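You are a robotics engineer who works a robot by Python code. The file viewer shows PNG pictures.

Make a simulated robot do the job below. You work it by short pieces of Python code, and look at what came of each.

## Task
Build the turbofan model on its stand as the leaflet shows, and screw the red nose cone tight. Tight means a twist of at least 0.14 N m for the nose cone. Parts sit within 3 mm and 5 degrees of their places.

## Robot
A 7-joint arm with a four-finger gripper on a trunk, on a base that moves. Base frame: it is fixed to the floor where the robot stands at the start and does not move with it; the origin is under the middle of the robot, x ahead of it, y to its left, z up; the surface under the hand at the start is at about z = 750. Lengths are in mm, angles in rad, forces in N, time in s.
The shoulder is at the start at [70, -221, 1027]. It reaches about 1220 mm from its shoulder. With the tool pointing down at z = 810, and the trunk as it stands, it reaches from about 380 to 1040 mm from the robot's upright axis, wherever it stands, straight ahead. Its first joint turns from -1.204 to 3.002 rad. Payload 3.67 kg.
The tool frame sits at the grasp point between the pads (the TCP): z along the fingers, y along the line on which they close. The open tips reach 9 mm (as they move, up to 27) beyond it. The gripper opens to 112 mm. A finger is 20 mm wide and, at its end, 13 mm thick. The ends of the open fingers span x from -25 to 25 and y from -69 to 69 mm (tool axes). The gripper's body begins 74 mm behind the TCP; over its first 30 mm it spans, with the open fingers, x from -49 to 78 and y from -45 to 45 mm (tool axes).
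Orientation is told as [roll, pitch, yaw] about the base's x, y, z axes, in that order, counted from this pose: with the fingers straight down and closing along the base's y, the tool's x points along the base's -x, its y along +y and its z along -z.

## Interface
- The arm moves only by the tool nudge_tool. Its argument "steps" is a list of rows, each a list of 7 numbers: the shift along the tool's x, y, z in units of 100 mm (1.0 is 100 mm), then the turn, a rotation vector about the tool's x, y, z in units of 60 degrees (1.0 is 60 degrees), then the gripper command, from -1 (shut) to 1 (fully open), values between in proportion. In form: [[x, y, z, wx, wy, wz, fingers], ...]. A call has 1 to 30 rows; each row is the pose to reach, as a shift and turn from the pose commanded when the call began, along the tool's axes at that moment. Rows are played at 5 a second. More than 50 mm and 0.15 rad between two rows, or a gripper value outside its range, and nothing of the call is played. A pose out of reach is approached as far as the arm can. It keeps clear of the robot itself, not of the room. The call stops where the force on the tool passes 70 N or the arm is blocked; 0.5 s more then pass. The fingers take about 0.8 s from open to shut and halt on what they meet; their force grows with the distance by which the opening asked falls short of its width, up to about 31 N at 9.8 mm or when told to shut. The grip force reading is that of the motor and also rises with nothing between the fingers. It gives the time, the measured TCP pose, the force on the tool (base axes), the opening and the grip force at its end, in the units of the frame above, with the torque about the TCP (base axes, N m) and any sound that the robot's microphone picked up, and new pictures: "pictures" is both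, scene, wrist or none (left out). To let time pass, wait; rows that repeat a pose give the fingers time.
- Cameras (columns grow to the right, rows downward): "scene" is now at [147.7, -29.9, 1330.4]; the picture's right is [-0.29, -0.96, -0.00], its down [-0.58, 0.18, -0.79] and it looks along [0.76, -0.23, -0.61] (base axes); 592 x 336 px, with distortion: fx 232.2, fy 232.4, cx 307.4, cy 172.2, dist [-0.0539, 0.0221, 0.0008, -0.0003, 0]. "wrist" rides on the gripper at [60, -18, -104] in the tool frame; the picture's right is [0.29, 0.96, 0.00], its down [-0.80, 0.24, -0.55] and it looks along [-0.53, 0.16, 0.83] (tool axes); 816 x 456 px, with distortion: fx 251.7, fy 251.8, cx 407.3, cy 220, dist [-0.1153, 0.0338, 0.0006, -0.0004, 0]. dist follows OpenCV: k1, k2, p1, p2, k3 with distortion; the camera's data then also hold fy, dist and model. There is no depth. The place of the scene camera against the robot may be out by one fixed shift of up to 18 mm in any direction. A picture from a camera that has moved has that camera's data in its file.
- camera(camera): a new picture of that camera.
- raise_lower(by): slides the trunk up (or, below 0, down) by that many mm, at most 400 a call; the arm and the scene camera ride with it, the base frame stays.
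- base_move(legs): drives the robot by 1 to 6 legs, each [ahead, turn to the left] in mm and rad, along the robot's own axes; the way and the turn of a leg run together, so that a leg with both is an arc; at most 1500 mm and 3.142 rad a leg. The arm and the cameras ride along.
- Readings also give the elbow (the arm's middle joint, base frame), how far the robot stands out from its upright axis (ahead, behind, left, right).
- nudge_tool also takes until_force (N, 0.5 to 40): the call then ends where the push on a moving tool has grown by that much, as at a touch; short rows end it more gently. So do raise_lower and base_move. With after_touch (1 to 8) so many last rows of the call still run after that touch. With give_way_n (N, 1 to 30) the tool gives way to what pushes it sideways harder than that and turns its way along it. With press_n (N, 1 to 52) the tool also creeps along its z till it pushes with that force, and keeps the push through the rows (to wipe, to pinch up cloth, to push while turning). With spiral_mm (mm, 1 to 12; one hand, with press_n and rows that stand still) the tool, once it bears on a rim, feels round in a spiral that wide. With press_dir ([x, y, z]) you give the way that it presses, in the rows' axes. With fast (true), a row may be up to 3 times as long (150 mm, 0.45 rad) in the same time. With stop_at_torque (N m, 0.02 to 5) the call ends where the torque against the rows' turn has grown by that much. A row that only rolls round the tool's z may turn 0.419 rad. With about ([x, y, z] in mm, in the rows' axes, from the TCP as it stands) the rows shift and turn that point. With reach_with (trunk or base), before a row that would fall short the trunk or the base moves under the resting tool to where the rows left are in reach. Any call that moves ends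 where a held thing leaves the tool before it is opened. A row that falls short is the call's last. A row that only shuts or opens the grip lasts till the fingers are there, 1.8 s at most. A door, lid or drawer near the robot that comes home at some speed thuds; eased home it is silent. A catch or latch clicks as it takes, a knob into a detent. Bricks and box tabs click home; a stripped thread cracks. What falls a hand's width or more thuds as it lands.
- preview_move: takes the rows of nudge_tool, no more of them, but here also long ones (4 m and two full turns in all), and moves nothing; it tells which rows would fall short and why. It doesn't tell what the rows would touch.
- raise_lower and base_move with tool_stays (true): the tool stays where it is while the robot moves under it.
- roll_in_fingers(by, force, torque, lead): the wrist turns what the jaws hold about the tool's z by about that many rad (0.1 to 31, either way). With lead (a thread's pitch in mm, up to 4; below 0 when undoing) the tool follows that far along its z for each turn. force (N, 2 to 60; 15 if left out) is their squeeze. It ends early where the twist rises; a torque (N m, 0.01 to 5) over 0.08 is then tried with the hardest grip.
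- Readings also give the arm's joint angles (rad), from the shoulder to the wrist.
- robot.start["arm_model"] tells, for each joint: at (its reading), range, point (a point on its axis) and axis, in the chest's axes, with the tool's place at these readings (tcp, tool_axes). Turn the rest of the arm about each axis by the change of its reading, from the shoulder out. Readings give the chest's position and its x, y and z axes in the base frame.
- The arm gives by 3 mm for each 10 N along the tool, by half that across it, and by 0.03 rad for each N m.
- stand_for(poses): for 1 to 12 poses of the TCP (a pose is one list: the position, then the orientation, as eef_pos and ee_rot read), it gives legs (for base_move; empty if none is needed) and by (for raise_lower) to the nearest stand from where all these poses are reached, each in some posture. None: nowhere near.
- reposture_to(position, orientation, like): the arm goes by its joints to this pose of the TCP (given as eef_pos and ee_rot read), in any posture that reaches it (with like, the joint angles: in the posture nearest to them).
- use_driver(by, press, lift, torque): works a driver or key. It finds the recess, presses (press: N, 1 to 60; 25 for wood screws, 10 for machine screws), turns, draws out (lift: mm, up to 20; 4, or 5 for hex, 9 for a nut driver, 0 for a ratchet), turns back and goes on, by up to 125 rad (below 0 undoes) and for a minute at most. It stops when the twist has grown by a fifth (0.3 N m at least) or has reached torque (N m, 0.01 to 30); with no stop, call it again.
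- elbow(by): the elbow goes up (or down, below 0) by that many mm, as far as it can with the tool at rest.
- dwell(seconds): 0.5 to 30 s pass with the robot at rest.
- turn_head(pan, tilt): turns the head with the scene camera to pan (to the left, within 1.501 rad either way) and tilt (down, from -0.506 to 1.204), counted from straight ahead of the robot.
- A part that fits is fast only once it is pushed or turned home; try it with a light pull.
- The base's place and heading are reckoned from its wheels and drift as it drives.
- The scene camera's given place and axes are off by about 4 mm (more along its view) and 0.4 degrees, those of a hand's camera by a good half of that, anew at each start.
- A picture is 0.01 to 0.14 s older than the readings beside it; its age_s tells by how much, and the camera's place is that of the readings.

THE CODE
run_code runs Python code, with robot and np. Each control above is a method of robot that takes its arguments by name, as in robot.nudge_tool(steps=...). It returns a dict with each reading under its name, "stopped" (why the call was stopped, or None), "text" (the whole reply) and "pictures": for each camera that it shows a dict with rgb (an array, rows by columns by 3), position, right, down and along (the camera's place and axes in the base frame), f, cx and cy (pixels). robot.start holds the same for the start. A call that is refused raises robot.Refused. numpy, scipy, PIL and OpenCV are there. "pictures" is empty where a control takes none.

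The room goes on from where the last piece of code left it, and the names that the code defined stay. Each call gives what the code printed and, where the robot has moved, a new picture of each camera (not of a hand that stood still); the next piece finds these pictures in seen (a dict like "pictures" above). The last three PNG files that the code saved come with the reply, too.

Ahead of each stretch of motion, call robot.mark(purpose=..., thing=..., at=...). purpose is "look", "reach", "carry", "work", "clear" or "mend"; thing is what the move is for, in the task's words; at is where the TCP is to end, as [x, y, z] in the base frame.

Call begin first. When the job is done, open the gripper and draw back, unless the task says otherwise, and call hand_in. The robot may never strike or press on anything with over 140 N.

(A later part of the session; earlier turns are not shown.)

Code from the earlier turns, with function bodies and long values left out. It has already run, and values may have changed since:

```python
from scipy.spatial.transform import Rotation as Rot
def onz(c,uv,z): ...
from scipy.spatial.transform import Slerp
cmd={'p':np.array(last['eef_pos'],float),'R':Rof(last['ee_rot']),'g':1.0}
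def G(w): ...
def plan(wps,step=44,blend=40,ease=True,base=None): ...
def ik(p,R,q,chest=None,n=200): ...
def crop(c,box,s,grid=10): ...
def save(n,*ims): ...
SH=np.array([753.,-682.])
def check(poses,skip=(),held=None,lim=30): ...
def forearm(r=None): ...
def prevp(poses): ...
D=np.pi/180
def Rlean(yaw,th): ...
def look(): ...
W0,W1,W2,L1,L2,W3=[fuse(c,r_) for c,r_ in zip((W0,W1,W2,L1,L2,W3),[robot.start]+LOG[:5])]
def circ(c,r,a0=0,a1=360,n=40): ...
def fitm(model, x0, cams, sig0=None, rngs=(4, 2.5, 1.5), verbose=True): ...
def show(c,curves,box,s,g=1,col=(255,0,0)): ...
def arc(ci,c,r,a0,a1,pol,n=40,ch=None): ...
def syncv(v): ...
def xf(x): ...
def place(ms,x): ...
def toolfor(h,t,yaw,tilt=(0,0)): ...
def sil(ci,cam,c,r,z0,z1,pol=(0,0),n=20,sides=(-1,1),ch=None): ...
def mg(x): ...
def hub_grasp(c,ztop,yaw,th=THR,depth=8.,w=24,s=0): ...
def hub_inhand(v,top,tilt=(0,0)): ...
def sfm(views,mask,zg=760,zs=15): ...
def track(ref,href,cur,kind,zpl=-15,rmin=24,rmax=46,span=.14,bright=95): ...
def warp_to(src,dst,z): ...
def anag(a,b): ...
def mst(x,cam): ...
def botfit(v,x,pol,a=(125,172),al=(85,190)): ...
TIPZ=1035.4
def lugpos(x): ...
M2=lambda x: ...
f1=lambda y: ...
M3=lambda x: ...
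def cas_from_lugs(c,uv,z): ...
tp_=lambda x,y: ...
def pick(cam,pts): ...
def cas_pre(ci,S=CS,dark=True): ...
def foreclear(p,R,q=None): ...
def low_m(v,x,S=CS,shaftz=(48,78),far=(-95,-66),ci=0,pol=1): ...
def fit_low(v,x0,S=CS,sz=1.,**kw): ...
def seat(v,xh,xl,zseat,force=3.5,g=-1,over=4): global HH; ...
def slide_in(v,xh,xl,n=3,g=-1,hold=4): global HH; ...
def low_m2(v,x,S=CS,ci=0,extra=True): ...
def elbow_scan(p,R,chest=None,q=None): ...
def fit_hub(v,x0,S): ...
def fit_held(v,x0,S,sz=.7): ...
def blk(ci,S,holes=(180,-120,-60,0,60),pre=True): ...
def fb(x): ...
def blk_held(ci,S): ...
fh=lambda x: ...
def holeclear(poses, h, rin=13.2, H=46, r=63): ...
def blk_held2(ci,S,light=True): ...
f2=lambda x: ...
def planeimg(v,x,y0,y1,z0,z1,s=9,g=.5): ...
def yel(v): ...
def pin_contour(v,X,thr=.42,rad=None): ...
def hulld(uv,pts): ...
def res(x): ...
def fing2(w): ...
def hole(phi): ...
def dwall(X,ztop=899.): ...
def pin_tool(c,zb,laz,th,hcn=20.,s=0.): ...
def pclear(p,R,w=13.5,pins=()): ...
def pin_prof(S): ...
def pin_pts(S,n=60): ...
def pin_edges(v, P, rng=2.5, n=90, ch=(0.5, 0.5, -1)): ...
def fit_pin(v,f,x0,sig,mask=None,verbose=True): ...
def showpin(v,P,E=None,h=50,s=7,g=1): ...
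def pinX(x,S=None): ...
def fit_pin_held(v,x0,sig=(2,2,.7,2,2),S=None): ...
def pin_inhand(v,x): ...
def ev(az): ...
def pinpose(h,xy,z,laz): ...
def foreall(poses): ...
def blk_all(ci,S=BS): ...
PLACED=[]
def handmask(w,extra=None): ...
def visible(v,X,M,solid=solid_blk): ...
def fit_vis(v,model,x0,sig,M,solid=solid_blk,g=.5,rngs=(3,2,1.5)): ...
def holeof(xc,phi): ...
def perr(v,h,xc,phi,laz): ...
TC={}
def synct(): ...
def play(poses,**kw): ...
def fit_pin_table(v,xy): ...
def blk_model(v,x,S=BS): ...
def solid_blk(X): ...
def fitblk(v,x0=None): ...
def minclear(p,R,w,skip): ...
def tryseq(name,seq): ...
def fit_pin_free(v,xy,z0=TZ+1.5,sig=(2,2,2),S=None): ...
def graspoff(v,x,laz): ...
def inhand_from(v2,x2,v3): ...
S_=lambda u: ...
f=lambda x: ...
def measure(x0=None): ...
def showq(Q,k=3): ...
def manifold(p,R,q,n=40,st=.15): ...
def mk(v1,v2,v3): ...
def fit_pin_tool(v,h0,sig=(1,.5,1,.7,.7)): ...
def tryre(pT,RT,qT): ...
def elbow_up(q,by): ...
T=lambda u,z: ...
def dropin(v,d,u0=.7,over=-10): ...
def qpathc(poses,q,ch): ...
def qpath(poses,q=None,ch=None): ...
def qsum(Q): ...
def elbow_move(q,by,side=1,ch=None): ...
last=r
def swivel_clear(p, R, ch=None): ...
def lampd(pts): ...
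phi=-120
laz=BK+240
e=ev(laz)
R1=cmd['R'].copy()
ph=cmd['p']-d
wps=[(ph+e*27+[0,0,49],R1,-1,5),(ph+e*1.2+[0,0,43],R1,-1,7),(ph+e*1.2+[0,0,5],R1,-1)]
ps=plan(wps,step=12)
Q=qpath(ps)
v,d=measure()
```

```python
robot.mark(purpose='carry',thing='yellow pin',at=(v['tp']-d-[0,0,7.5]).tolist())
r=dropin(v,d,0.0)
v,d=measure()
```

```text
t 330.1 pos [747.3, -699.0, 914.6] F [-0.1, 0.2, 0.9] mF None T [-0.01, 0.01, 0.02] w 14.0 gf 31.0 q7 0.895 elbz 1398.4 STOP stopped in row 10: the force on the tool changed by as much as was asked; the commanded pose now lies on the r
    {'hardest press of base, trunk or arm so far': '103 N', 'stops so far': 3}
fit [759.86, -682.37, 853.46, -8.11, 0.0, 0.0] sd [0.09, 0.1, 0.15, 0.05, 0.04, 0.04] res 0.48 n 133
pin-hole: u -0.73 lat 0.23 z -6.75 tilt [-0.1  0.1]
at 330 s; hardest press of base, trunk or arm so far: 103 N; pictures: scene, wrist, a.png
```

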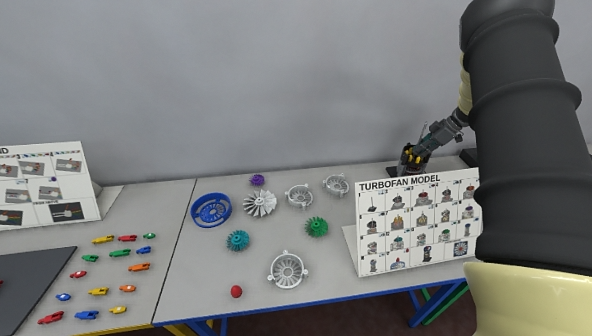

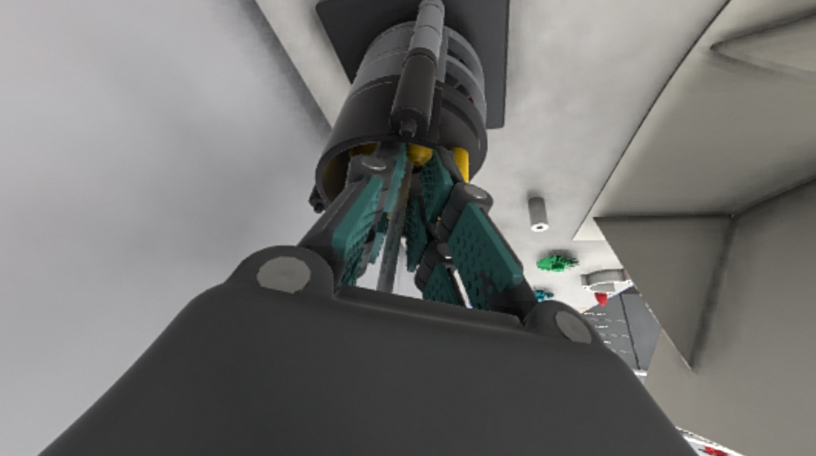

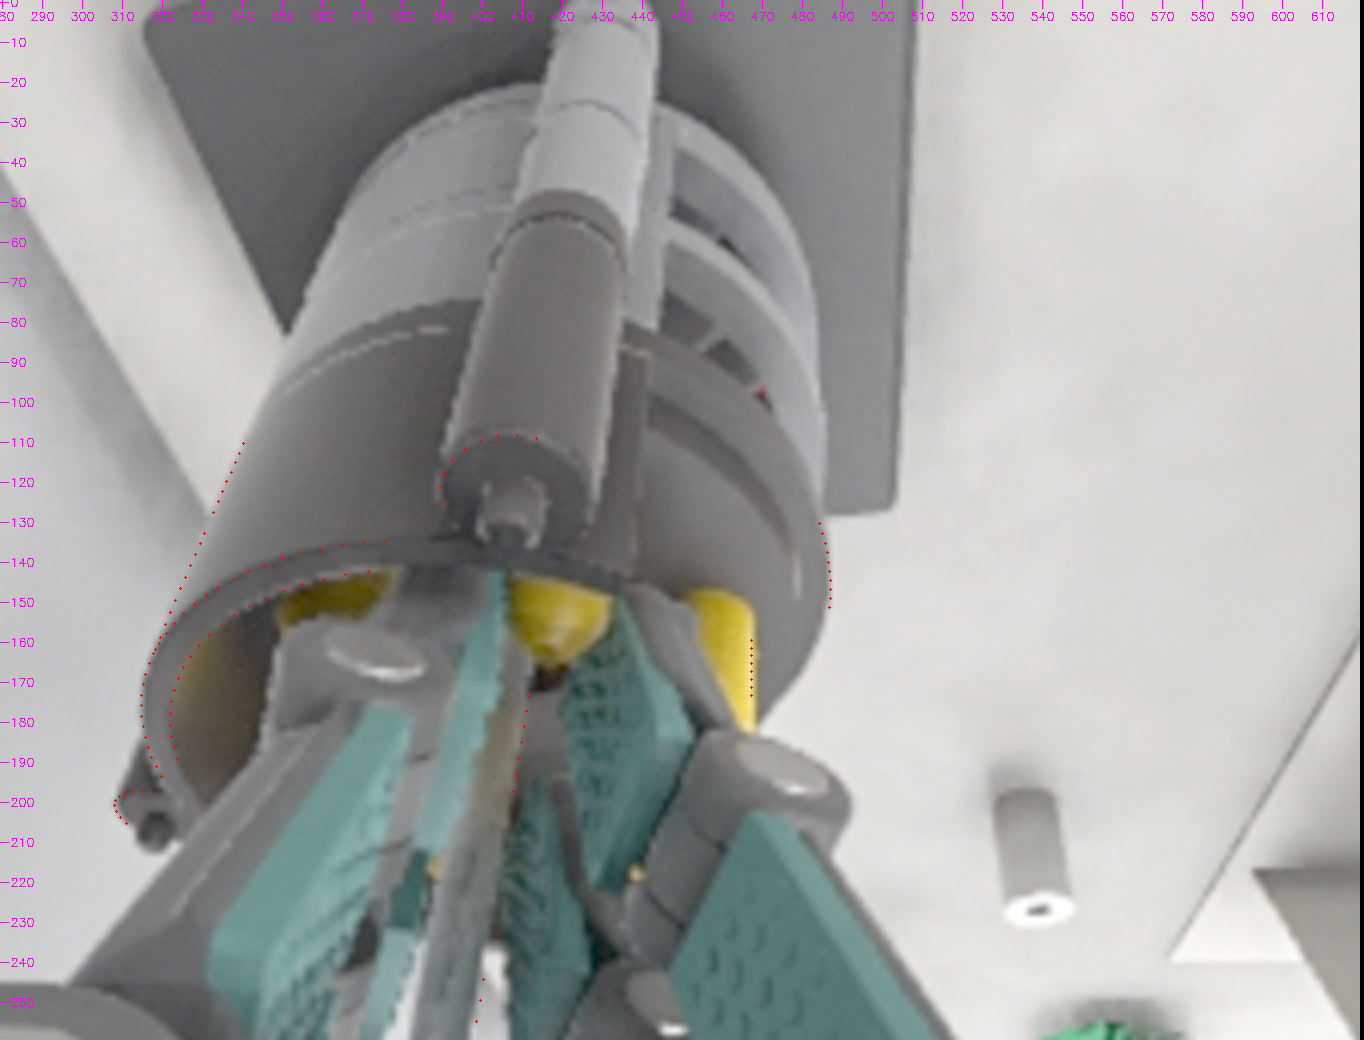

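```python
PLACED=[180,120,-60,60,0,-120]
print(last['joint angles'],last['chest position'],last['elbow'])
def ik_top(p,R,q7hint=0,ch=None,sw=0):
    # both wrist families with the elbow near the top (+sw deg)
    out=[]
    for q0 in ([1.7,0.1,-0.1,1.4,0,-1,0],[1.7,0.1,-0.1,1.4,-2.5,1,1],[1.7,0.1,-0.1,1.4,2.5,1,-1]):
        q,er,pts=ik(p,R,q0,ch); out.append((q,er,pts))
    return out
qn=np.array(last['joint angles'])
def walk(poses,q):
    ps=[]
    for A,B in zip(poses,poses[1:]):
        sl=Slerp([0,1],Rot.from_matrix([A[1],B[1]]))
        ps+=[((1-u)*np.array(A[0])+u*np.array(B[0]),sl(u).as_matrix(),-1) for u in np.linspace(0,1,12)[1:]]
    return qpath(ps,q)
for la in range(240,-40,-20):
    pg,Rg=hub_grasp((666,-442),796,(la-180)*D); ps_,Rs=hub_grasp(SH,899,(la-180)*D)
    mid=[(v['tp']+[0,0,40],v['tR'])]+[(v['tp']+(pg+[0,0,100]-v['tp'])*u,Rlean((231.9+(la-231.9)*u-180)*D,(28+14*u)*D)) for u in(.25,.5,.75,1)]
    Q=walk(mid+[(pg,Rg)],qn); Q2=walk([(pg,Rg),(pg+[0,0,250],Rg),(ps_+[0,0,200],Rs),(ps_,Rs)],Q[-1,:7])
    print(la,'pick',Q[-1,:7].round(2).tolist(),'err',Q[:,7].max().round(),'fore',Q[-1,8].round(),minclear(pg,Rg,34,('sleeve',)),swivel_clear(pg,Rg),'| stand',Q2[-1,4:7].round(2).tolist(),Q2[:,7].max().round(),'minq6',abs(Q2[:,5]).min().round(2),Q2[:,10].min().round())
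```

```text
[2.14, 0.424, -0.679, 1.335, -2.14, 1.105, 0.895] [1.0, -1.6, 1176.3] [474.4, -455.1, 1398.4]
240 pick [2.24, 0.44, -0.39, 1.87, -1.89, 0.84, 0.4] err 0.0 fore 14.0 ('leaf', 29, 40) [-28, -9, 4, 13, 18, 20] | stand [-2.18, 1.26, 0.8] 0.0 minq6 0.86 49.0
220 pick [2.29, 0.46, -0.36, 1.99, -1.51, 0.69, 0.31] err 0.0 fore -24.0 ('leaf', -3, 40) [-45, -40, -30, -24, -20, -18] | stand [-2.01, 1.01, 0.91] 0.0 minq6 0.69 55.0
200 pick [2.26, 0.34, -0.39, 2.1, -1.01, 0.74, 0.23] err 0.0 fore -45.0 ('leaf', -3, 40) [-42, -43, -44, -46, -43, -45] | stand [-1.86, 0.7, 0.99] 0.0 minq6 0.53 52.0
180 pick [2.19, 0.12, -0.42, 2.17, -0.61, 0.82, 0.37] err 0.0 fore -44.0 ('leaf', -3, 40) [-44, -44, -44, -44, -44, -44] | stand [-1.01, -0.08, 0.03] 0.0 minq6 0.07 39.0
160 pick [2.13, -0.1, -0.45, 2.2, -0.3, 0.77, 0.64] err 0.0 fore -44.0 ('leaf', -3, 40) [-42, -42, -43, -43, -44, -45] | stand [-0.83, 0.29, 0.61] 0.0 minq6 0.0 46.0
140 pick [2.08, -0.3, -0.5, 2.17, -0.09, 0.56, 0.95] err 0.0 fore -43.0 ('leaf', -3, 40) [-45, -45, -45, -43, -44, -43] | stand [-0.48, 0.25, 0.79] 0.0 minq6 0.0 46.0
120 pick [2.06, -0.4, -0.51, 2.1, 0.19, 0.26, 1.04] err 0.0 fore -12.0 ('leaf', 0, 40) [-30, -18, -13, -12, -12, -12] | stand [-0.06, 0.05, 0.82] 0.0 minq6 0.0 38.0
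100 pick [2.06, -0.4, -0.49, 2.0, -0.96, -0.14, 2.47] err 0.0 fore 34.0 ('leaf', 41, 40) [5, 20, 27, 29, 32, 34] | stand [-1.05, -0.38, 2.0] 0.0 minq6 0.17 40.0
80 pick [2.02, -0.4, -0.53, 1.87, -0.17, -0.41, 1.95] err 0.0 fore 76.0 ('whiteR', 46, 40) [37, 59, 68, 72, 74, 76] | stand [-0.31, -0.57, 1.68] 0.0 minq6 0.43 60.0
60 pick [1.97, -0.36, -0.57, 1.74, 0.03, -0.7, 2.01] err 0.0 fore 108.0 ('whiteR', 46, 40) [61, 90, 103, 107, 108, 108] | stand [-0.11, -0.88, 1.79] 0.0 minq6 0.72 93.0
40 pick [1.96, -0.26, -0.55, 1.62, 0.08, -0.96, 2.21] err 0.0 fore 129.0 ('whiteR', 46, 40) [74, 110, 128, 134, 132, 127] | stand [-0.07, -1.2, 2.01] 0.0 minq6 0.97 99.0
20 pick [1.95, -0.15, -0.53, 1.52, 0.16, -1.16, 2.42] err 0.0 fore 142.0 ('whiteR', 46, 40) [79, 119, 141, 150, 148, 137] | stand [0.01, -1.49, 2.23] 0.0 minq6 1.18 97.0
0 pick [1.94, -0.04, -0.51, 1.45, 0.26, -1.3, 2.63] err 0.0 fore 151.0 ('whiteR', 46, 40) [76, 119, 144, 155, 155, 141] | stand [0.12, -1.73, 2.49] 0.0 minq6 1.32 90.0
-20 pick [1.95, 0.06, -0.48, 1.43, 0.39, -1.38, 2.84] err 0.0 fore 152.0 ('whiteR', 46, 40) [69, 112, 139, 152, 154, 142] | stand [0.05, -1.89, 2.87] 19.0 minq6 1.4 83.0
at 330 s; hardest press of base, trunk or arm so far: 103 N; pictures: none, as the robot has not moved
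```

```python
for la in range(240,320,10):
    pg,Rg=hub_grasp((666,-442),796,(la-180)*D); ps_,Rs=hub_grasp(SH,899,(la-180)*D)
    mid=[(v['tp']+[0,0,40],v['tR'])]+[(v['tp']+(pg+[0,0,100]-v['tp'])*u,Rlean((231.9+(la-231.9)*u-180)*D,(28+14*u)*D)) for u in(.25,.5,.75,1)]
    Q=walk(mid+[(pg,Rg)],qn); Q2=walk([(pg,Rg),(pg+[0,0,250],Rg),(ps_+[0,0,200],Rs),(ps_,Rs)],Q[-1,:7])
    print(la,'pick',Q[-1,:7].round(2).tolist(),'err',Q[:,7].max().round(),'fore',Q[-1,8].round(),minclear(pg,Rg,34,('sleeve',)),swivel_clear(pg,Rg),'| stand',Q2[-1,:7].round(2).tolist(),Q2[:,7].max().round(),'lamp',Q2[:,10].min().round(),pclear(ps_,Rs,24,PLACED))
save('a.png',crop(W0 if isinstance(W0,dict) else W0,(0,0,816,456),1,0),crop(W2,(0,0,816,456),1,0))
```

```text
240 pick [2.24, 0.44, -0.39, 1.87, -1.89, 0.84, 0.4] err 0.0 fore 14.0 ('leaf', 29, 40) [-28, -9, 4, 13, 18, 20] | stand [2.15, 0.56, -0.55, 1.24, -2.18, 1.26, 0.8] 0.0 lamp 49.0 {'wall': 19.1, 'shF': 8.0, 'shB': 8.6, 'floor': 24.4, 'leaf': 166.6, 'room': 92.8, 'pin180': 6.7, 'pin120': 11.7, 'pin-60': 11.2, 'pin60': 19.8, 'pin0': 8.6, 'pin-120': 20.8}
250 pick [2.2, 0.41, -0.39, 1.8, -2.03, 0.93, 0.4] err 0.0 fore 35.0 ('leaf', 51, 40) [-15, 8, 23, 33, 39, 41] | stand [2.1, 0.57, -0.53, 1.15, -2.26, 1.38, 0.74] 0.0 lamp 47.0 {'wall': 19.1, 'shF': 8.0, 'shB': 8.6, 'floor': 24.4, 'leaf': 186.5, 'room': 88.5, 'pin180': 5.4, 'pin120': 13.9, 'pin-60': 14.2, 'pin60': 18.1, 'pin0': 6.3, 'pin-120': 19.1}
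260 pick [2.17, 0.39, -0.4, 1.74, -2.15, 1.02, 0.38] err 0.0 fore 56.0 ('stack', 51, 40) [-2, 24, 42, 53, 59, 61] | stand [2.05, 0.57, -0.51, 1.05, -2.34, 1.49, 0.67] 0.0 lamp 45.0 {'wall': 19.1, 'shF': 8.0, 'shB': 8.6, 'floor': 24.4, 'leaf': 203.3, 'room': 84.3, 'pin180': 5.0, 'pin120': 15.9, 'pin-60': 16.6, 'pin60': 16.6, 'pin0': 5.1, 'pin-120': 17.4}
270 pick [2.14, 0.37, -0.39, 1.68, -2.26, 1.1, 0.34] err 0.0 fore 76.0 ('stack', 37, 40) [10, 40, 60, 73, 79, 80] | stand [1.99, 0.57, -0.49, 0.95, -2.41, 1.6, 0.58] 0.0 lamp 44.0 {'wall': 19.1, 'shF': 8.0, 'shB': 8.6, 'floor': 24.4, 'leaf': 208.6, 'room': 58.7, 'pin180': 5.7, 'pin120': 17.6, 'pin-60': 18.4, 'pin60': 14.6, 'pin0': 5.1, 'pin-120': 15.2}
280 pick [2.11, 0.34, -0.39, 1.62, -2.37, 1.17, 0.29] err 0.0 fore 94.0 ('stack', 35, 40) [21, 55, 77, 91, 97, 97] | stand [1.94, 0.57, -0.47, 0.85, -2.48, 1.69, 0.49] 0.0 lamp 45.0 {'wall': 19.1, 'shF': 8.0, 'shB': 8.6, 'floor': 24.4, 'leaf': 212.4, 'room': 33.4, 'pin180': 7.8, 'pin120': 19.1, 'pin-60': 20.2, 'pin60': 12.5, 'pin0': 6.0, 'pin-120': 12.5}
290 pick [2.08, 0.32, -0.38, 1.56, -2.46, 1.23, 0.23] err 0.0 fore 111.0 ('stack', 39, 40) [32, 68, 92, 106, 113, 111] | stand [1.88, 0.56, -0.45, 0.76, -2.56, 1.78, 0.39] 0.0 lamp 48.0 {'wall': 19.1, 'shF': 8.0, 'shB': 8.6, 'floor': 24.4, 'leaf': 217.4, 'room': 10.1, 'pin180': 9.9, 'pin120': 21.0, 'pin-60': 22.1, 'pin60': 10.7, 'pin0': 8.3, 'pin-120': 9.3}
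300 pick [2.06, 0.29, -0.38, 1.52, -2.55, 1.28, 0.16] err 0.0 fore 124.0 ('stack', 45, 40) [42, 80, 105, 120, 126, 122] | stand [1.86, 0.62, -0.24, 0.68, -2.82, 1.82, 0.34] 3.0 lamp 52.0 {'wall': 19.1, 'shF': 8.0, 'shB': 8.6, 'floor': 24.4, 'leaf': 223.5, 'room': -11.9, 'pin180': 11.7, 'pin120': 19.8, 'pin-60': 20.8, 'pin60': 8.6, 'pin0': 11.2, 'pin-120': 6.7}
310 pick [2.04, 0.26, -0.37, 1.48, -2.65, 1.32, 0.08] err 0.0 fore 136.0 ('whiteR', 53, 40) [50, 90, 117, 131, 136, 130] | stand [1.81, 0.57, -0.32, 0.62, -2.82, 1.89, 0.17] 15.0 lamp 57.0 {'wall': 19.1, 'shF': 8.0, 'shB': 8.6, 'floor': 24.4, 'leaf': 230.2, 'room': -30.5, 'pin180': 13.9, 'pin120': 18.1, 'pin-60': 19.1, 'pin60': 6.3, 'pin0': 14.2, 'pin-120': 5.4}
at 330 s; hardest press of base, trunk or arm so far: 103 N; pictures: a.png
```

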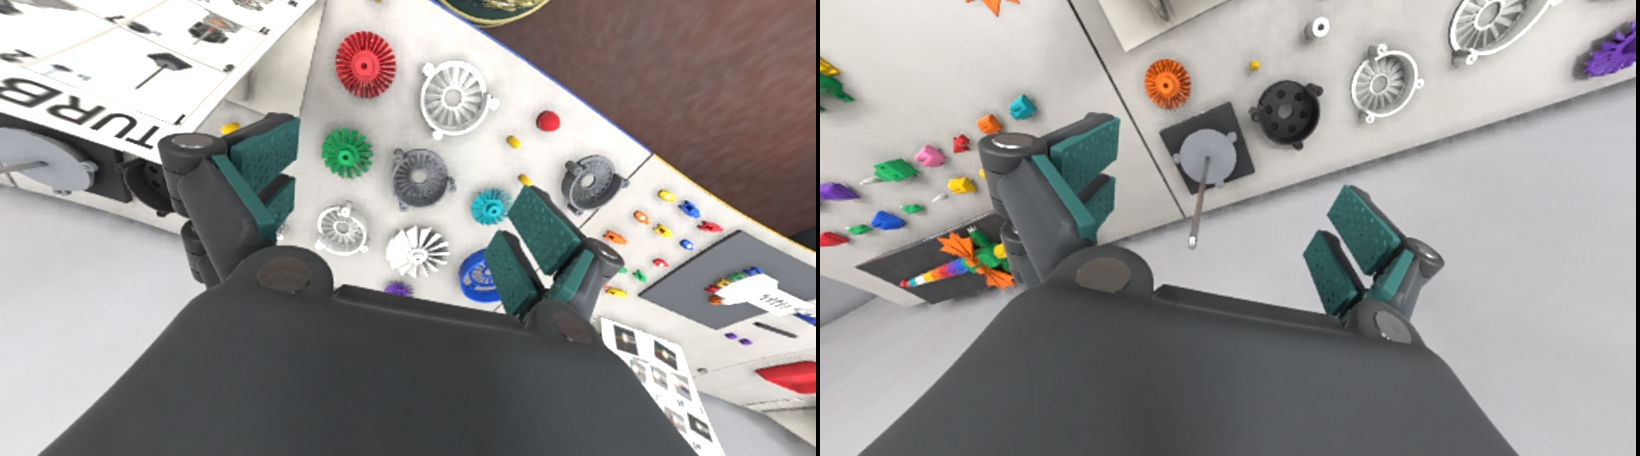

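```python
syncv(v); TC.update(p=cmd['p'].copy(),R=cmd['R'].copy())
SLV=np.array([666.,-442.]); LAS=258
pg,Rg=hub_grasp(SLV,796,(LAS-180)*D)
p0=cmd['p'].copy(); R1=cmd['R'].copy()
wpsA=[(p0+[0,0,34],R1,G(17),8),(p0+[0,0,44]+e*42,R1,G(17),20),(np.array([672,-705,985.]),Rlean((240-180)*D,30*D),G(24),40),(np.array([655,-570,950.]),Rlean((254-180)*D,38*D),G(38),60),(pg+[0,0,62]+ev(LAS)*10,Rg,G(38),25),(pg+[0,0,30],Rg,G(38))]
ps=plan(wpsA,step=30,base=dict(p=p0,R=R1,g=G(17)))
check([(p0,R1,G(17))]+ps,skip=('stack','shaft'),lim=45)
for p,R,g in ps[:9]: print(p.round(),pclear(p,R,(g+1)*56,PLACED))
Q=qpath(ps); qsum(Q); print(Q[:,8].round())
prevp(ps)
```

```text
clear: {'sleeve': (23, 16.0)} wrist-shoulder 688 831 rows 17
[ 747. -698.  931.] {'wall': 9.4, 'shF': 3.6, 'shB': 5.3, 'floor': 28.6, 'leaf': 150.4, 'room': 96.3, 'pin180': 11.6, 'pin120': 25.1, 'pin-60': 12.2, 'pin60': 31.6, 'pin0': 25.7, 'pin-120': 7.8}
[ 739. -709.  952.] {'wall': 16.7, 'shF': 3.6, 'shB': 19.6, 'floor': 49.8, 'leaf': 142.7, 'room': 103.1, 'pin180': 35.4, 'pin120': 49.7, 'pin-60': 35.8, 'pin60': 56.6, 'pin0': 50.1, 'pin-120': 29.4}
[ 718. -726.  961.] {'wall': 23.2, 'shF': 18.7, 'shB': 47.1, 'floor': 60.8, 'leaf': 133.8, 'room': 120.9, 'pin180': 54.4, 'pin120': 69.0, 'pin-60': 56.4, 'pin60': 77.1, 'pin0': 70.7, 'pin-120': 46.7}
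[ 694. -716.  973.] {'wall': 43.0, 'shF': 28.7, 'shB': 58.2, 'floor': 75.1, 'leaf': 115.3, 'room': 146.6, 'pin180': 68.8, 'pin120': 83.9, 'pin-60': 78.5, 'pin60': 93.2, 'pin0': 93.0, 'pin-120': 62.2}
[ 675. -696.  980.] {'wall': 60.4, 'shF': 43.0, 'shB': 58.6, 'floor': 82.2, 'leaf': 96.1, 'room': 168.1, 'pin180': 72.2, 'pin120': 88.4, 'pin-60': 93.9, 'pin60': 103.9, 'pin0': 108.8, 'pin-120': 72.5}
[ 667. -668.  975.] {'wall': 72.1, 'shF': 52.9, 'shB': 54.4, 'floor': 77.2, 'leaf': 82.9, 'room': 179.4, 'pin180': 64.2, 'pin120': 80.4, 'pin-60': 97.8, 'pin60': 101.5, 'pin0': 110.5, 'pin-120': 74.3}
[ 664. -640.  968.] {'wall': 67.4, 'shF': 65.1, 'shB': 58.1, 'floor': 72.7, 'leaf': 76.1, 'room': 187.0, 'pin180': 62.4, 'pin120': 72.1, 'pin-60': 105.5, 'pin60': 97.7, 'pin0': 112.2, 'pin-120': 82.3}
[ 661. -612.  961.] {'wall': 61.5, 'shF': 76.3, 'shB': 68.4, 'floor': 73.7, 'leaf': 76.1, 'room': 194.4, 'pin180': 72.0, 'pin120': 72.9, 'pin-60': 119.9, 'pin60': 99.7, 'pin0': 120.5, 'pin-120': 98.3}
[ 658. -584.  952.] {'wall': 64.2, 'shF': 89.6, 'shB': 77.7, 'floor': 81.0, 'leaf': 76.6, 'room': 200.7, 'pin180': 88.1, 'pin120': 82.7, 'pin-60': 122.8, 'pin60': 108.4, 'pin0': 131.3, 'pin-120': 100.2}
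end q [2.23, 0.38, -0.42, 1.77, -2.15, 1.02, 0.41] err 0.2 fore 62.0 lamp 98.0 @ 9 elbz max 1482.0 dq 0.07
[166. 175. 173. 169. 160. 146. 133. 122. 112. 103.  94.  86.  79.  73.  65.  62.]
every row is in reach
at 330 s; hardest press of base, trunk or arm so far: 103 N; pictures: scene, wrist
```

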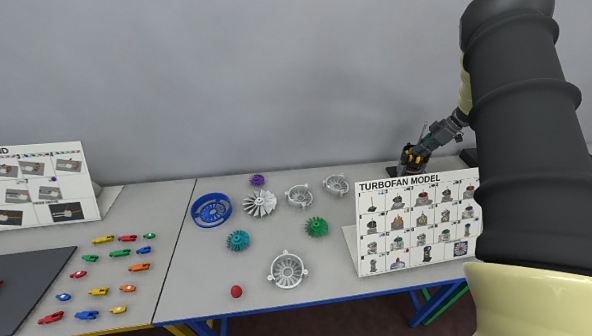

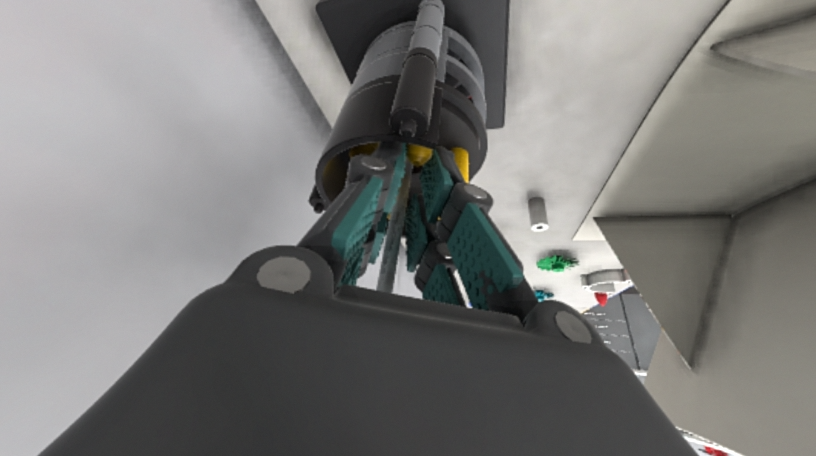

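```python
pr=p0+[0,0,46]+e*42
robot.mark(purpose='clear',thing='yellow pin',at=pr.tolist())
ps=[(p0,R1,G(17))]+plan([(p0+[0,0,36],R1,G(17),10),(pr,R1,G(17))],step=14,base=dict(p=p0,R=R1,g=G(17)))
r=play(ps)
v=look()
tips=[np.r_[hole(p),894.5] for p in PLACED]
save('a.png',show(v,[np.array(tips)],(280,0,620,260),4,.6))
```

```text
t 332.5 pos [720.4, -732.5, 959.7] F [-0.2, -1.0, -0.6] mF None T [0.01, -0.03, 0.04] w 16.4 gf 0.2 q7 0.895 elbz 1423.5 
    {'hardest press of base, trunk or arm so far': '103 N', 'stops so far': 3}
at 332 s; hardest press of base, trunk or arm so far: 103 N; pictures: scene, wrist, a.png
```

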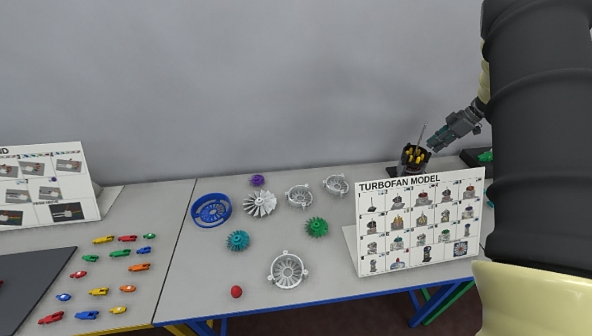

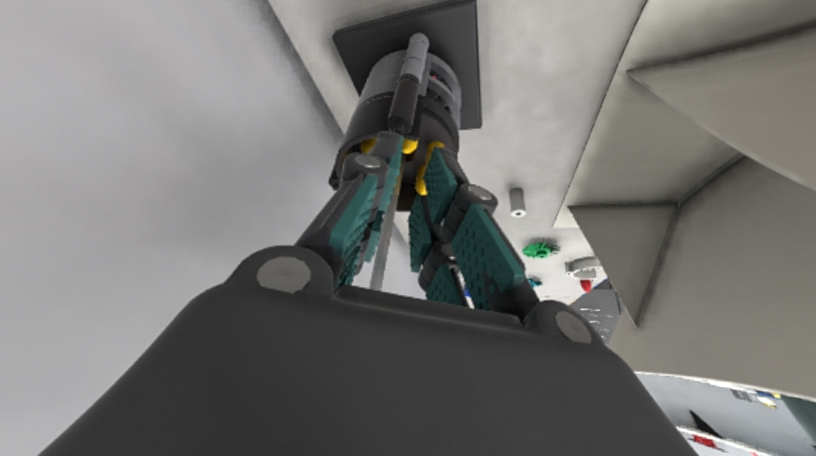

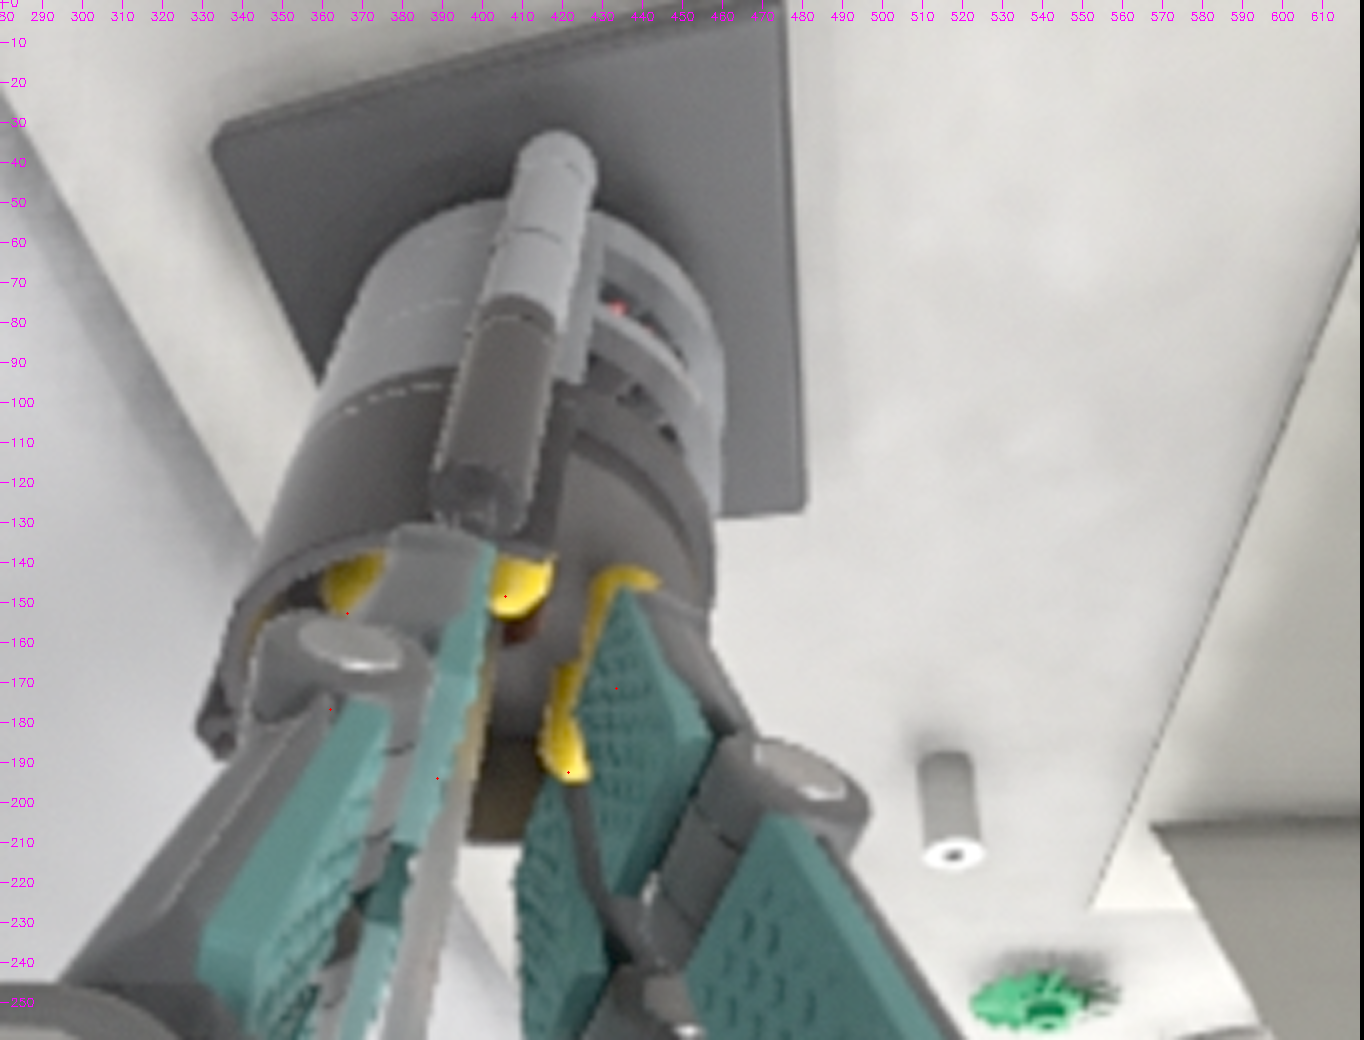

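```python
print(onz(v,(517.9,213.3),795.5))
synct()
ps=plan([(np.array([674,-708,985.]),Rlean((240-180)*D,30*D),G(24),40),(np.array([655,-570,950.]),Rlean((254-180)*D,38*D),G(38),60),(pg+[0,0,62]+ev(LAS)*10,Rg,G(38),25),(pg+[0,0,30],Rg,G(38))],step=36)
check([(cmd['p'],cmd['R'],cmd['g'])]+ps,lim=45); qsum(qpath(ps))
robot.mark(purpose='reach',thing='white sleeve',at=pg.tolist())
r=play(ps)
v=look(); print(forearm())
save('a.png',show(v,[circ((*SLV,796),12),circ((*SLV,750),12)],(320,40,520,220),6,1))
```

```text
[ 667.7 -440.7  795.5]
clear: {'shaft': (22, 0.3), 'stack': (22, 0.0), 'sleeve': (23, 12.0)} wrist-shoulder 689 833 rows 13
end q [2.23, 0.37, -0.42, 1.77, -2.15, 1.03, 0.41] err 0.1 fore 61.0 lamp 99.0 @ 6 elbz max 1481.0 dq 0.09
t 336.1 pos [666.3, -441.0, 856.0] F [-0.2, 0.7, 0.3] mF None T [0.0, 0.0, 0.0] w 37.5 gf 0.1 q7 0.405 elbz 1442.9 
    {'hardest press of base, trunk or arm so far': '103 N', 'stops so far': 3}
(55, 108)
at 336 s; hardest press of base, trunk or arm so far: 103 N; pictures: scene, wrist, a.png
```

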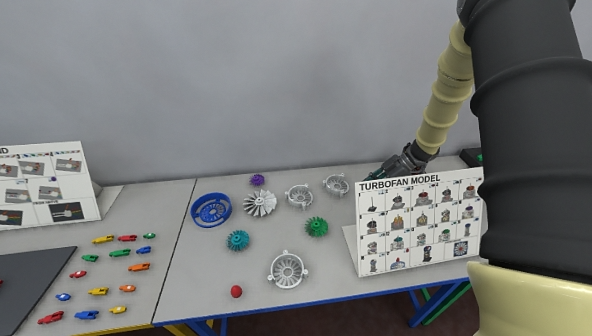

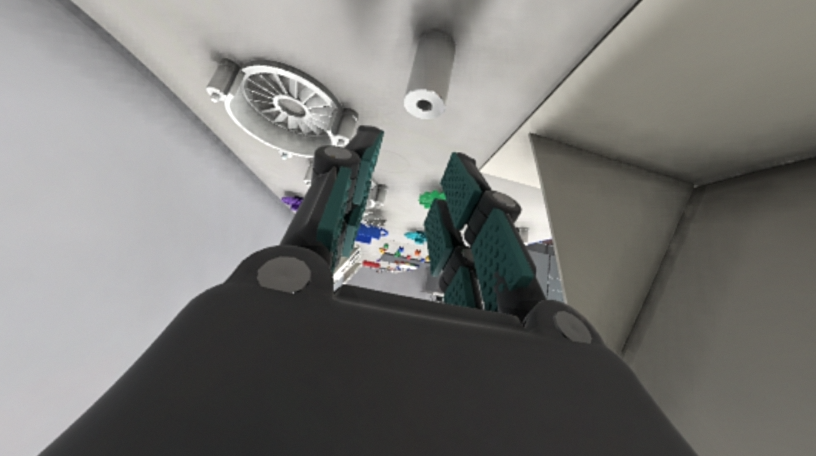

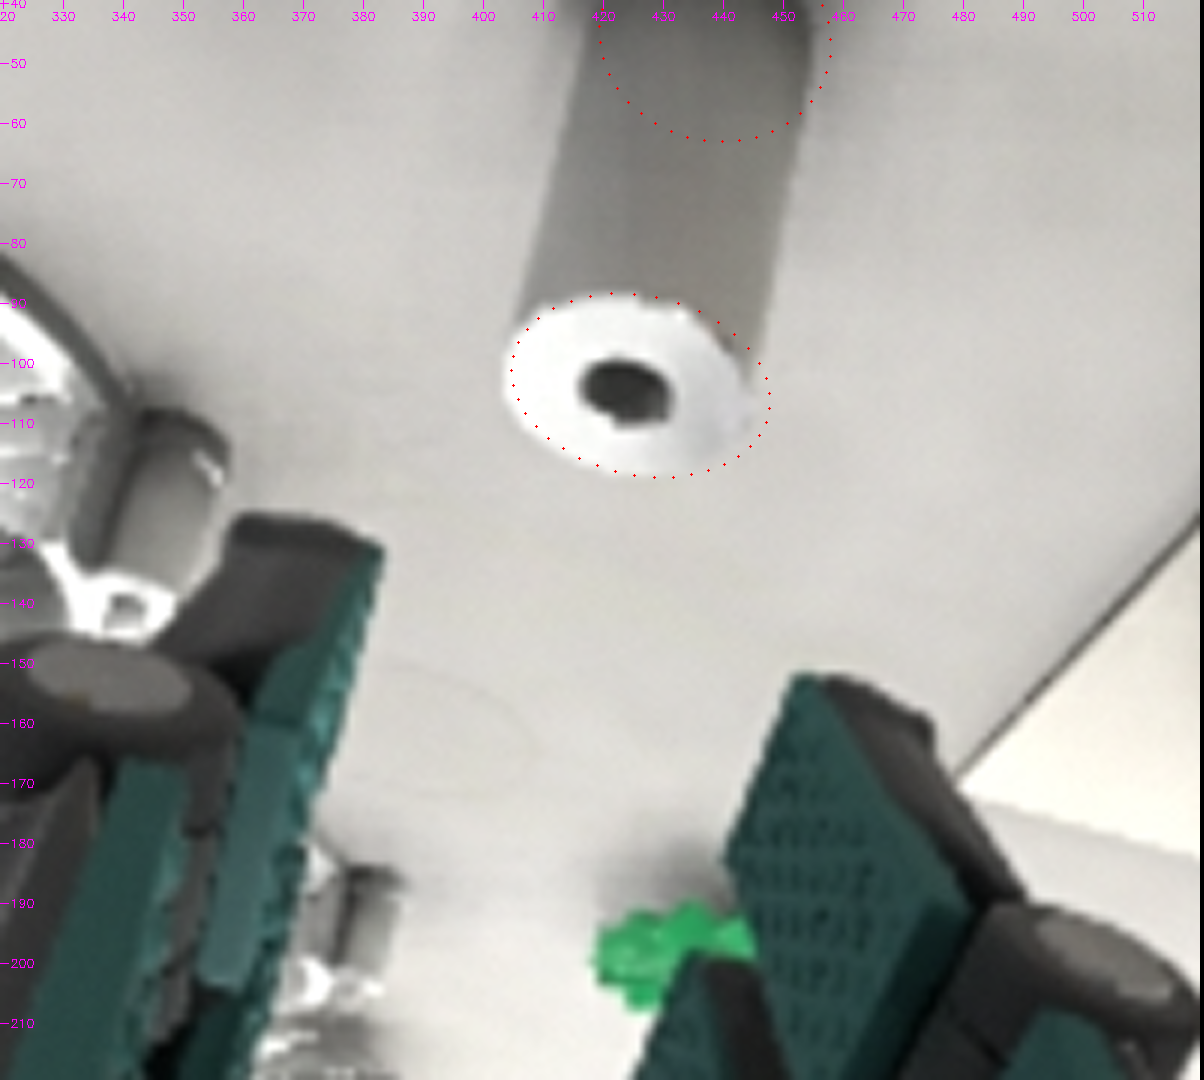

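```python
def slv_m(v,x,L=46,held=False,r=12):
    # x: top centre xyz, tiltx, tilty
    az=np.arctan2(*(v['position'][:2]-x[:2])[::-1])/D
    o=[arc(0,(0,0,0),4.35,0,360,1,24),arc(0,(0,0,0),r-.1,az-(50 if held else 75),az+(50 if held else 75),-1,24),arc(0,(0,0,-L),r,az-70,az+70,1,24)]
    if not held: o.append(arc(0,(0,0,0),r-.1,az+110,az+230,-1,16))
    cam=dict(position=xf([*x[:3],0,x[3],x[4]])[0].T@(v['position']-x[:3]))
    o+=sil(0,cam,(0,0),r,-L+4,-14 if held else -4,(1,1))
    return place(o,[*x[:3],0,x[3],x[4]])
f=lambda x:slv_m(v,np.r_[x[:3],0,0],x[3])
x=fitm(f,[667,-441.5,796,46],[v],[3,3,1.5,1],rngs=(4,3,2,1.5))
save('a.png',show(v,[m[1] for m in f(x)],(360,10,500,140),7,1))
xs=x
```

```text
fit [667.63, -438.19, 793.17, 48.91] sd [0.05, 0.35, 0.3, 0.25] med res 0.24 n [24, 23, 24, 14, 20, 20]
at 336 s; hardest press of base, trunk or arm so far: 103 N; pictures: a.png
```

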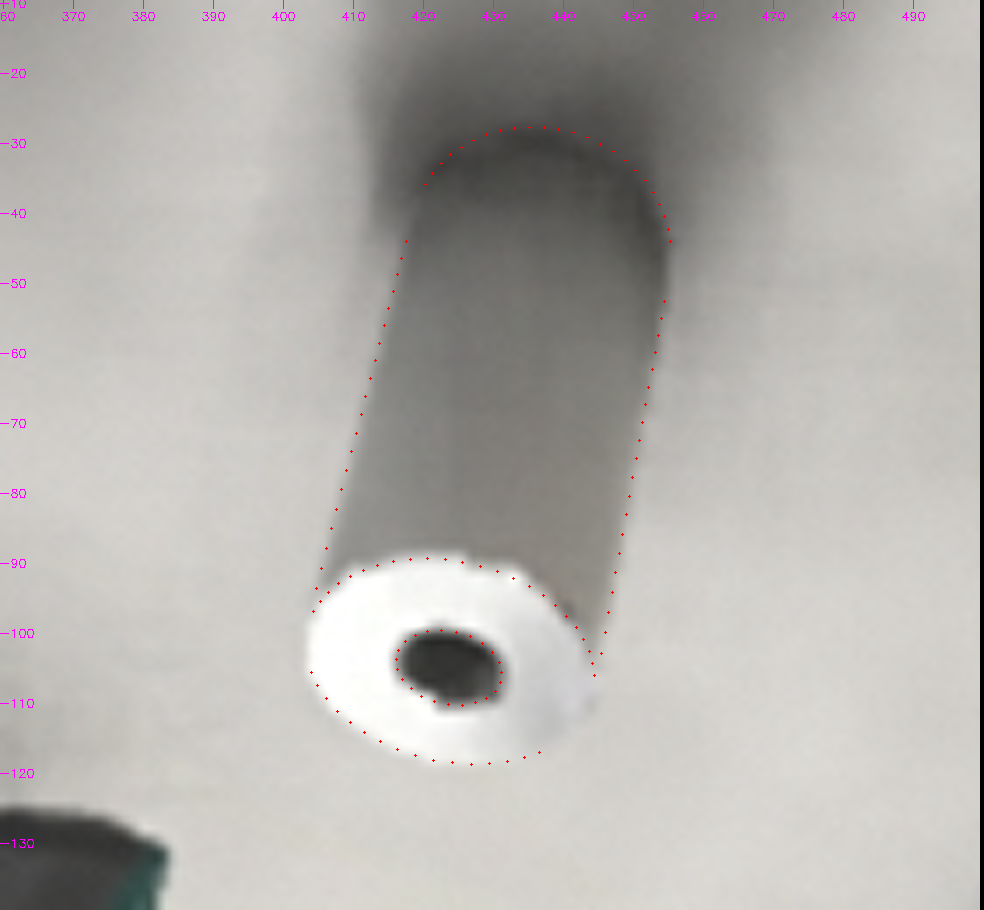

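```python
SLV=np.array([667.3,-440.8]); VS0=v
pg,Rg=hub_grasp(SLV,795.5,(LAS-180)*D,depth=14)
syncv(v)
print(pg-v['tp'],minclear(pg,Rg,34,('sleeve',)))
robot.mark(purpose='reach',thing='white sleeve',at=pg.tolist())
ps=plan([(pg+[0,0,18],Rg,G(36),5),(pg,Rg,G(34))],step=14)
r=play(ps)
v=look(); VS1=v
x=fitm(lambda x:slv_m(v,np.r_[x[:3],0,0],46,True,11.85),[*SLV,795.5],[v],[3,3,.7],rngs=(4,3,2,1.5))
print(hub_inhand(v,x)[1])
save('a.png',show(v,[m[1] for m in slv_m(v,np.r_[x,0,0],46,True,11.85)],(350,40,500,200),6,1))
```

```text
[  1.7  -0.2 -37.1] ('whiteR', 49, 33)
t 338.3 pos [665.8, -442.2, 818.6] F [0.0, -1.3, 0.3] mF None T [-0.01, -0.02, -0.02] w 34.6 gf 0.0 q7 0.375 elbz 1412.2 
    {'hardest press of base, trunk or arm so far': '103 N', 'stops so far': 3}
fit [666.15, -441.22, 796.19] sd [0.03, 0.23, 0.14] med res 0.25 n [24, 24, 17, 20, 20]
[15.2 -0.7 17.3]
at 338 s; hardest press of base, trunk or arm so far: 103 N; pictures: scene, wrist, a.png
```

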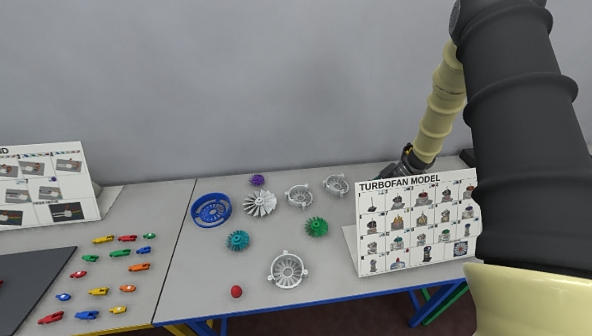

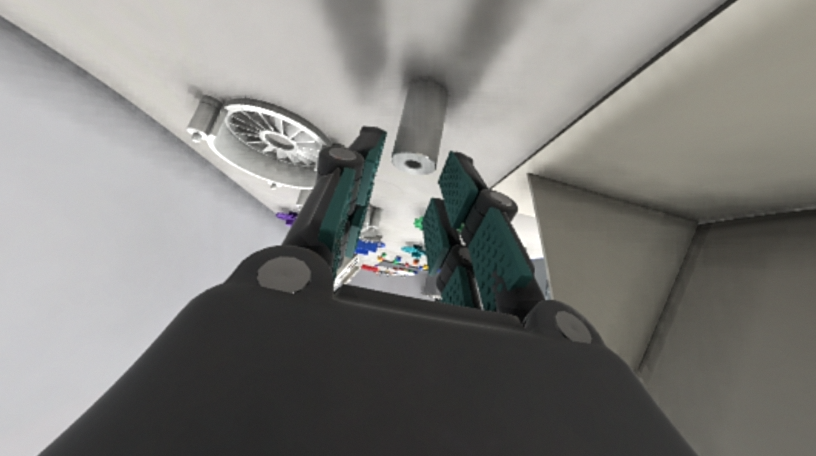

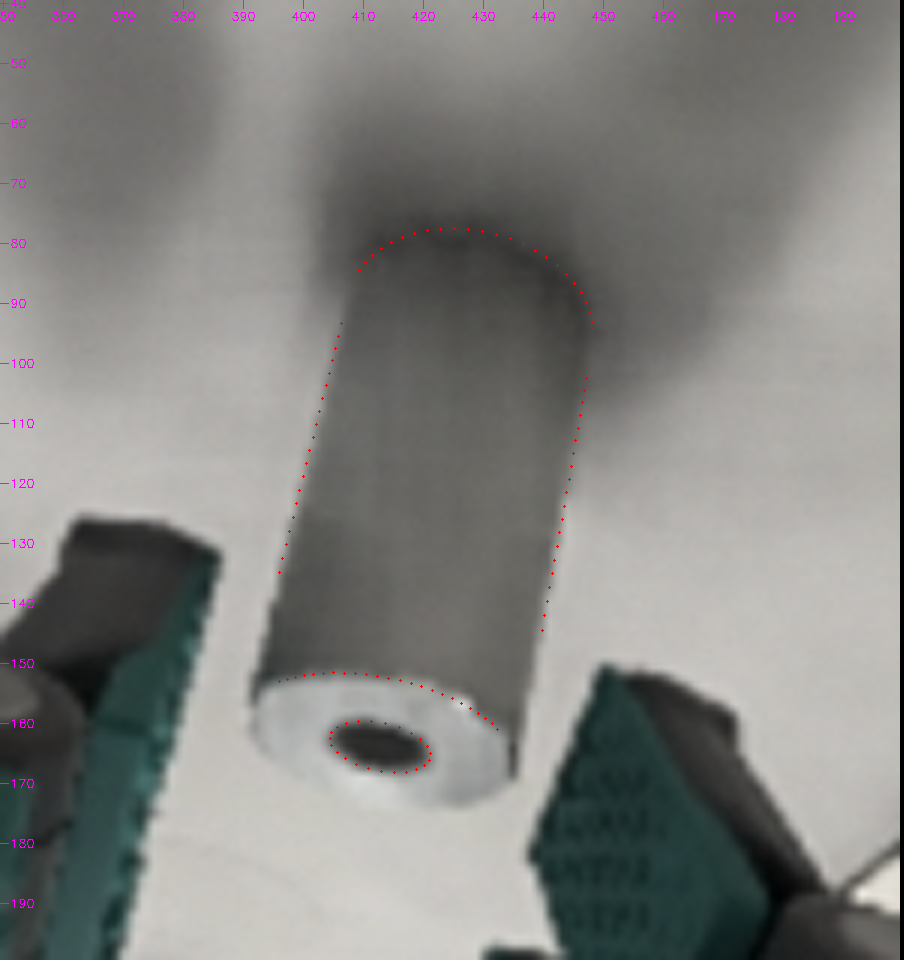

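```python
xs0=x.copy()
robot.mark(purpose='reach',thing='white sleeve',at=pg.tolist())
r=play([(cmd['p'].copy(),cmd['R'].copy(),-1)])
v=look(); VS2=v
x=fitm(lambda x:slv_m(v,x,46,True,11.85),[*xs0,0,0],[v],[2,2,.3,1,1],rngs=(4,3,2,1.5))
HS=hub_inhand(v,x[:3],x[3:5]); print(HS[1])
save('a.png',show(v,[m[1] for m in slv_m(v,x,46,True,11.85)],(350,40,500,200),6,1))
```

```text
t 338.9 pos [666.2, -440.2, 819.6] F [-0.7, 0.0, 0.3] mF [0.25, 0.02, 0.02] T [0.0, 0.04, -0.02] w 23.5 gf 30.7 q7 0.377 elbz 1412.7 
    {'hardest press of base, trunk or arm so far': '103 N', 'stops so far': 3}
fit [666.31, -439.5, 796.12, -2.46, 0.21] sd [0.08, 0.33, 0.21, 0.27, 0.16] med res 0.24 n [24, 18, 24, 20, 20]
[15.4 -0.3 18.1]
at 339 s; hardest press of base, trunk or arm so far: 103 N; pictures: scene, wrist, a.png
```

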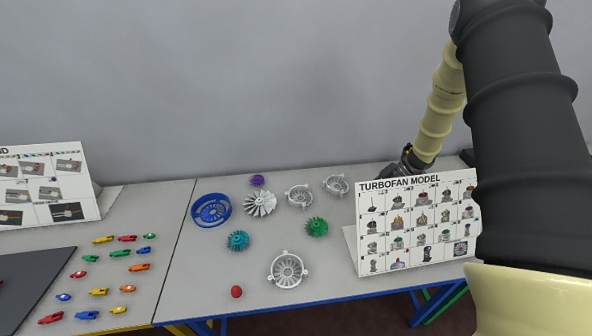

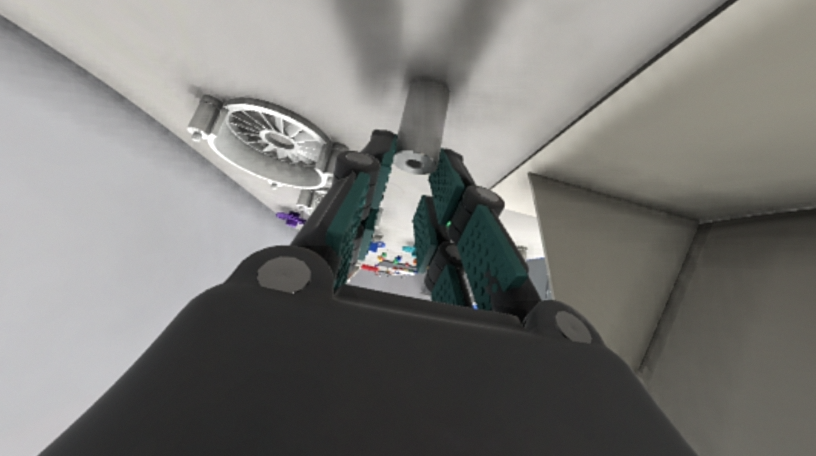

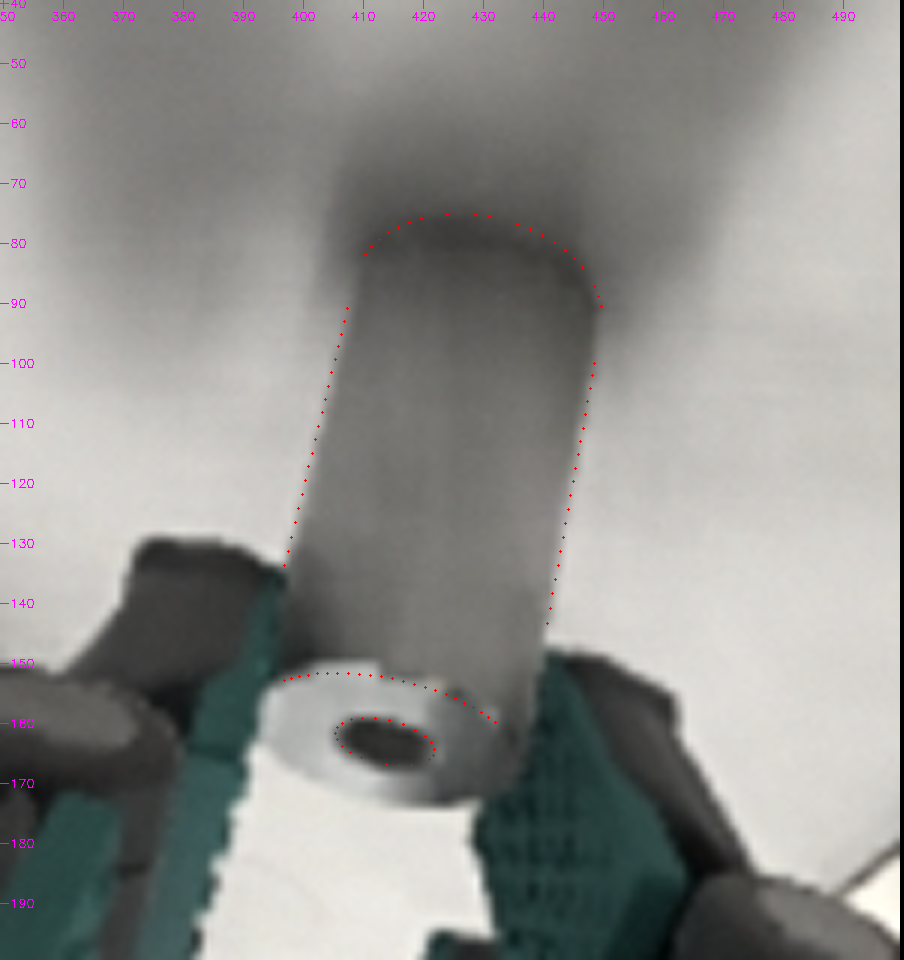

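```python
HS=hub_inhand(VS1,xs0); HS=(HS[0],HS[1]*[1,0,1]+[0,-.3,0]); print(HS[1])
LAZ=233
def slvpose(xy,zb,laz=LAZ): return toolfor(HS,[xy[0],xy[1],zb+46],laz-180)
SLP=np.vstack([circ((0,0,-46),12),circ((0,0,-23),12)])@HS[0].T+HS[1]
synct(); p0,R1=cmd['p'].copy(),cmd['R'].copy()
pe,Re=slvpose(SH,TIPZ+28)
wps=[(p0+[0,0,70],R1,-1,40),(np.array([680,-520,1110.]),Rlean((250-180)*D,42*D),-1,90),(pe+[0,0,4],Re,-1,20),(pe,Re,-1)]
wps=[(p0+[0,0,90],R1,-1,60),(np.array([685,-535,pe[2]+6]),Rlean((248-180)*D,42*D),-1,110),(pe,Re,-1)]
ps=plan(wps,step=40)
check([(p0,R1,-1)]+ps,skip=('sleeve','table'),held=SLP,lim=60); qsum(qpath(ps)); prevp(ps); print(pe)
```

```text
[15.2 -0.3 17.3]
clear: {'shaft': (27, 13.3), 'stack': (53, 1.7), 'whiteR': (58, 0.0)} wrist-shoulder 684 843 rows 15
end q [2.41, 0.43, -0.73, 1.29, -2.17, 1.37, 1.02] err 0.2 fore 58.0 lamp 53.0 @ 6 elbz max 1564.0 dq 0.09
every row is in reach
[ 758.6 -684.9 1132.4]
at 339 s; hardest press of base, trunk or arm so far: 103 N; pictures: scene, wrist
```

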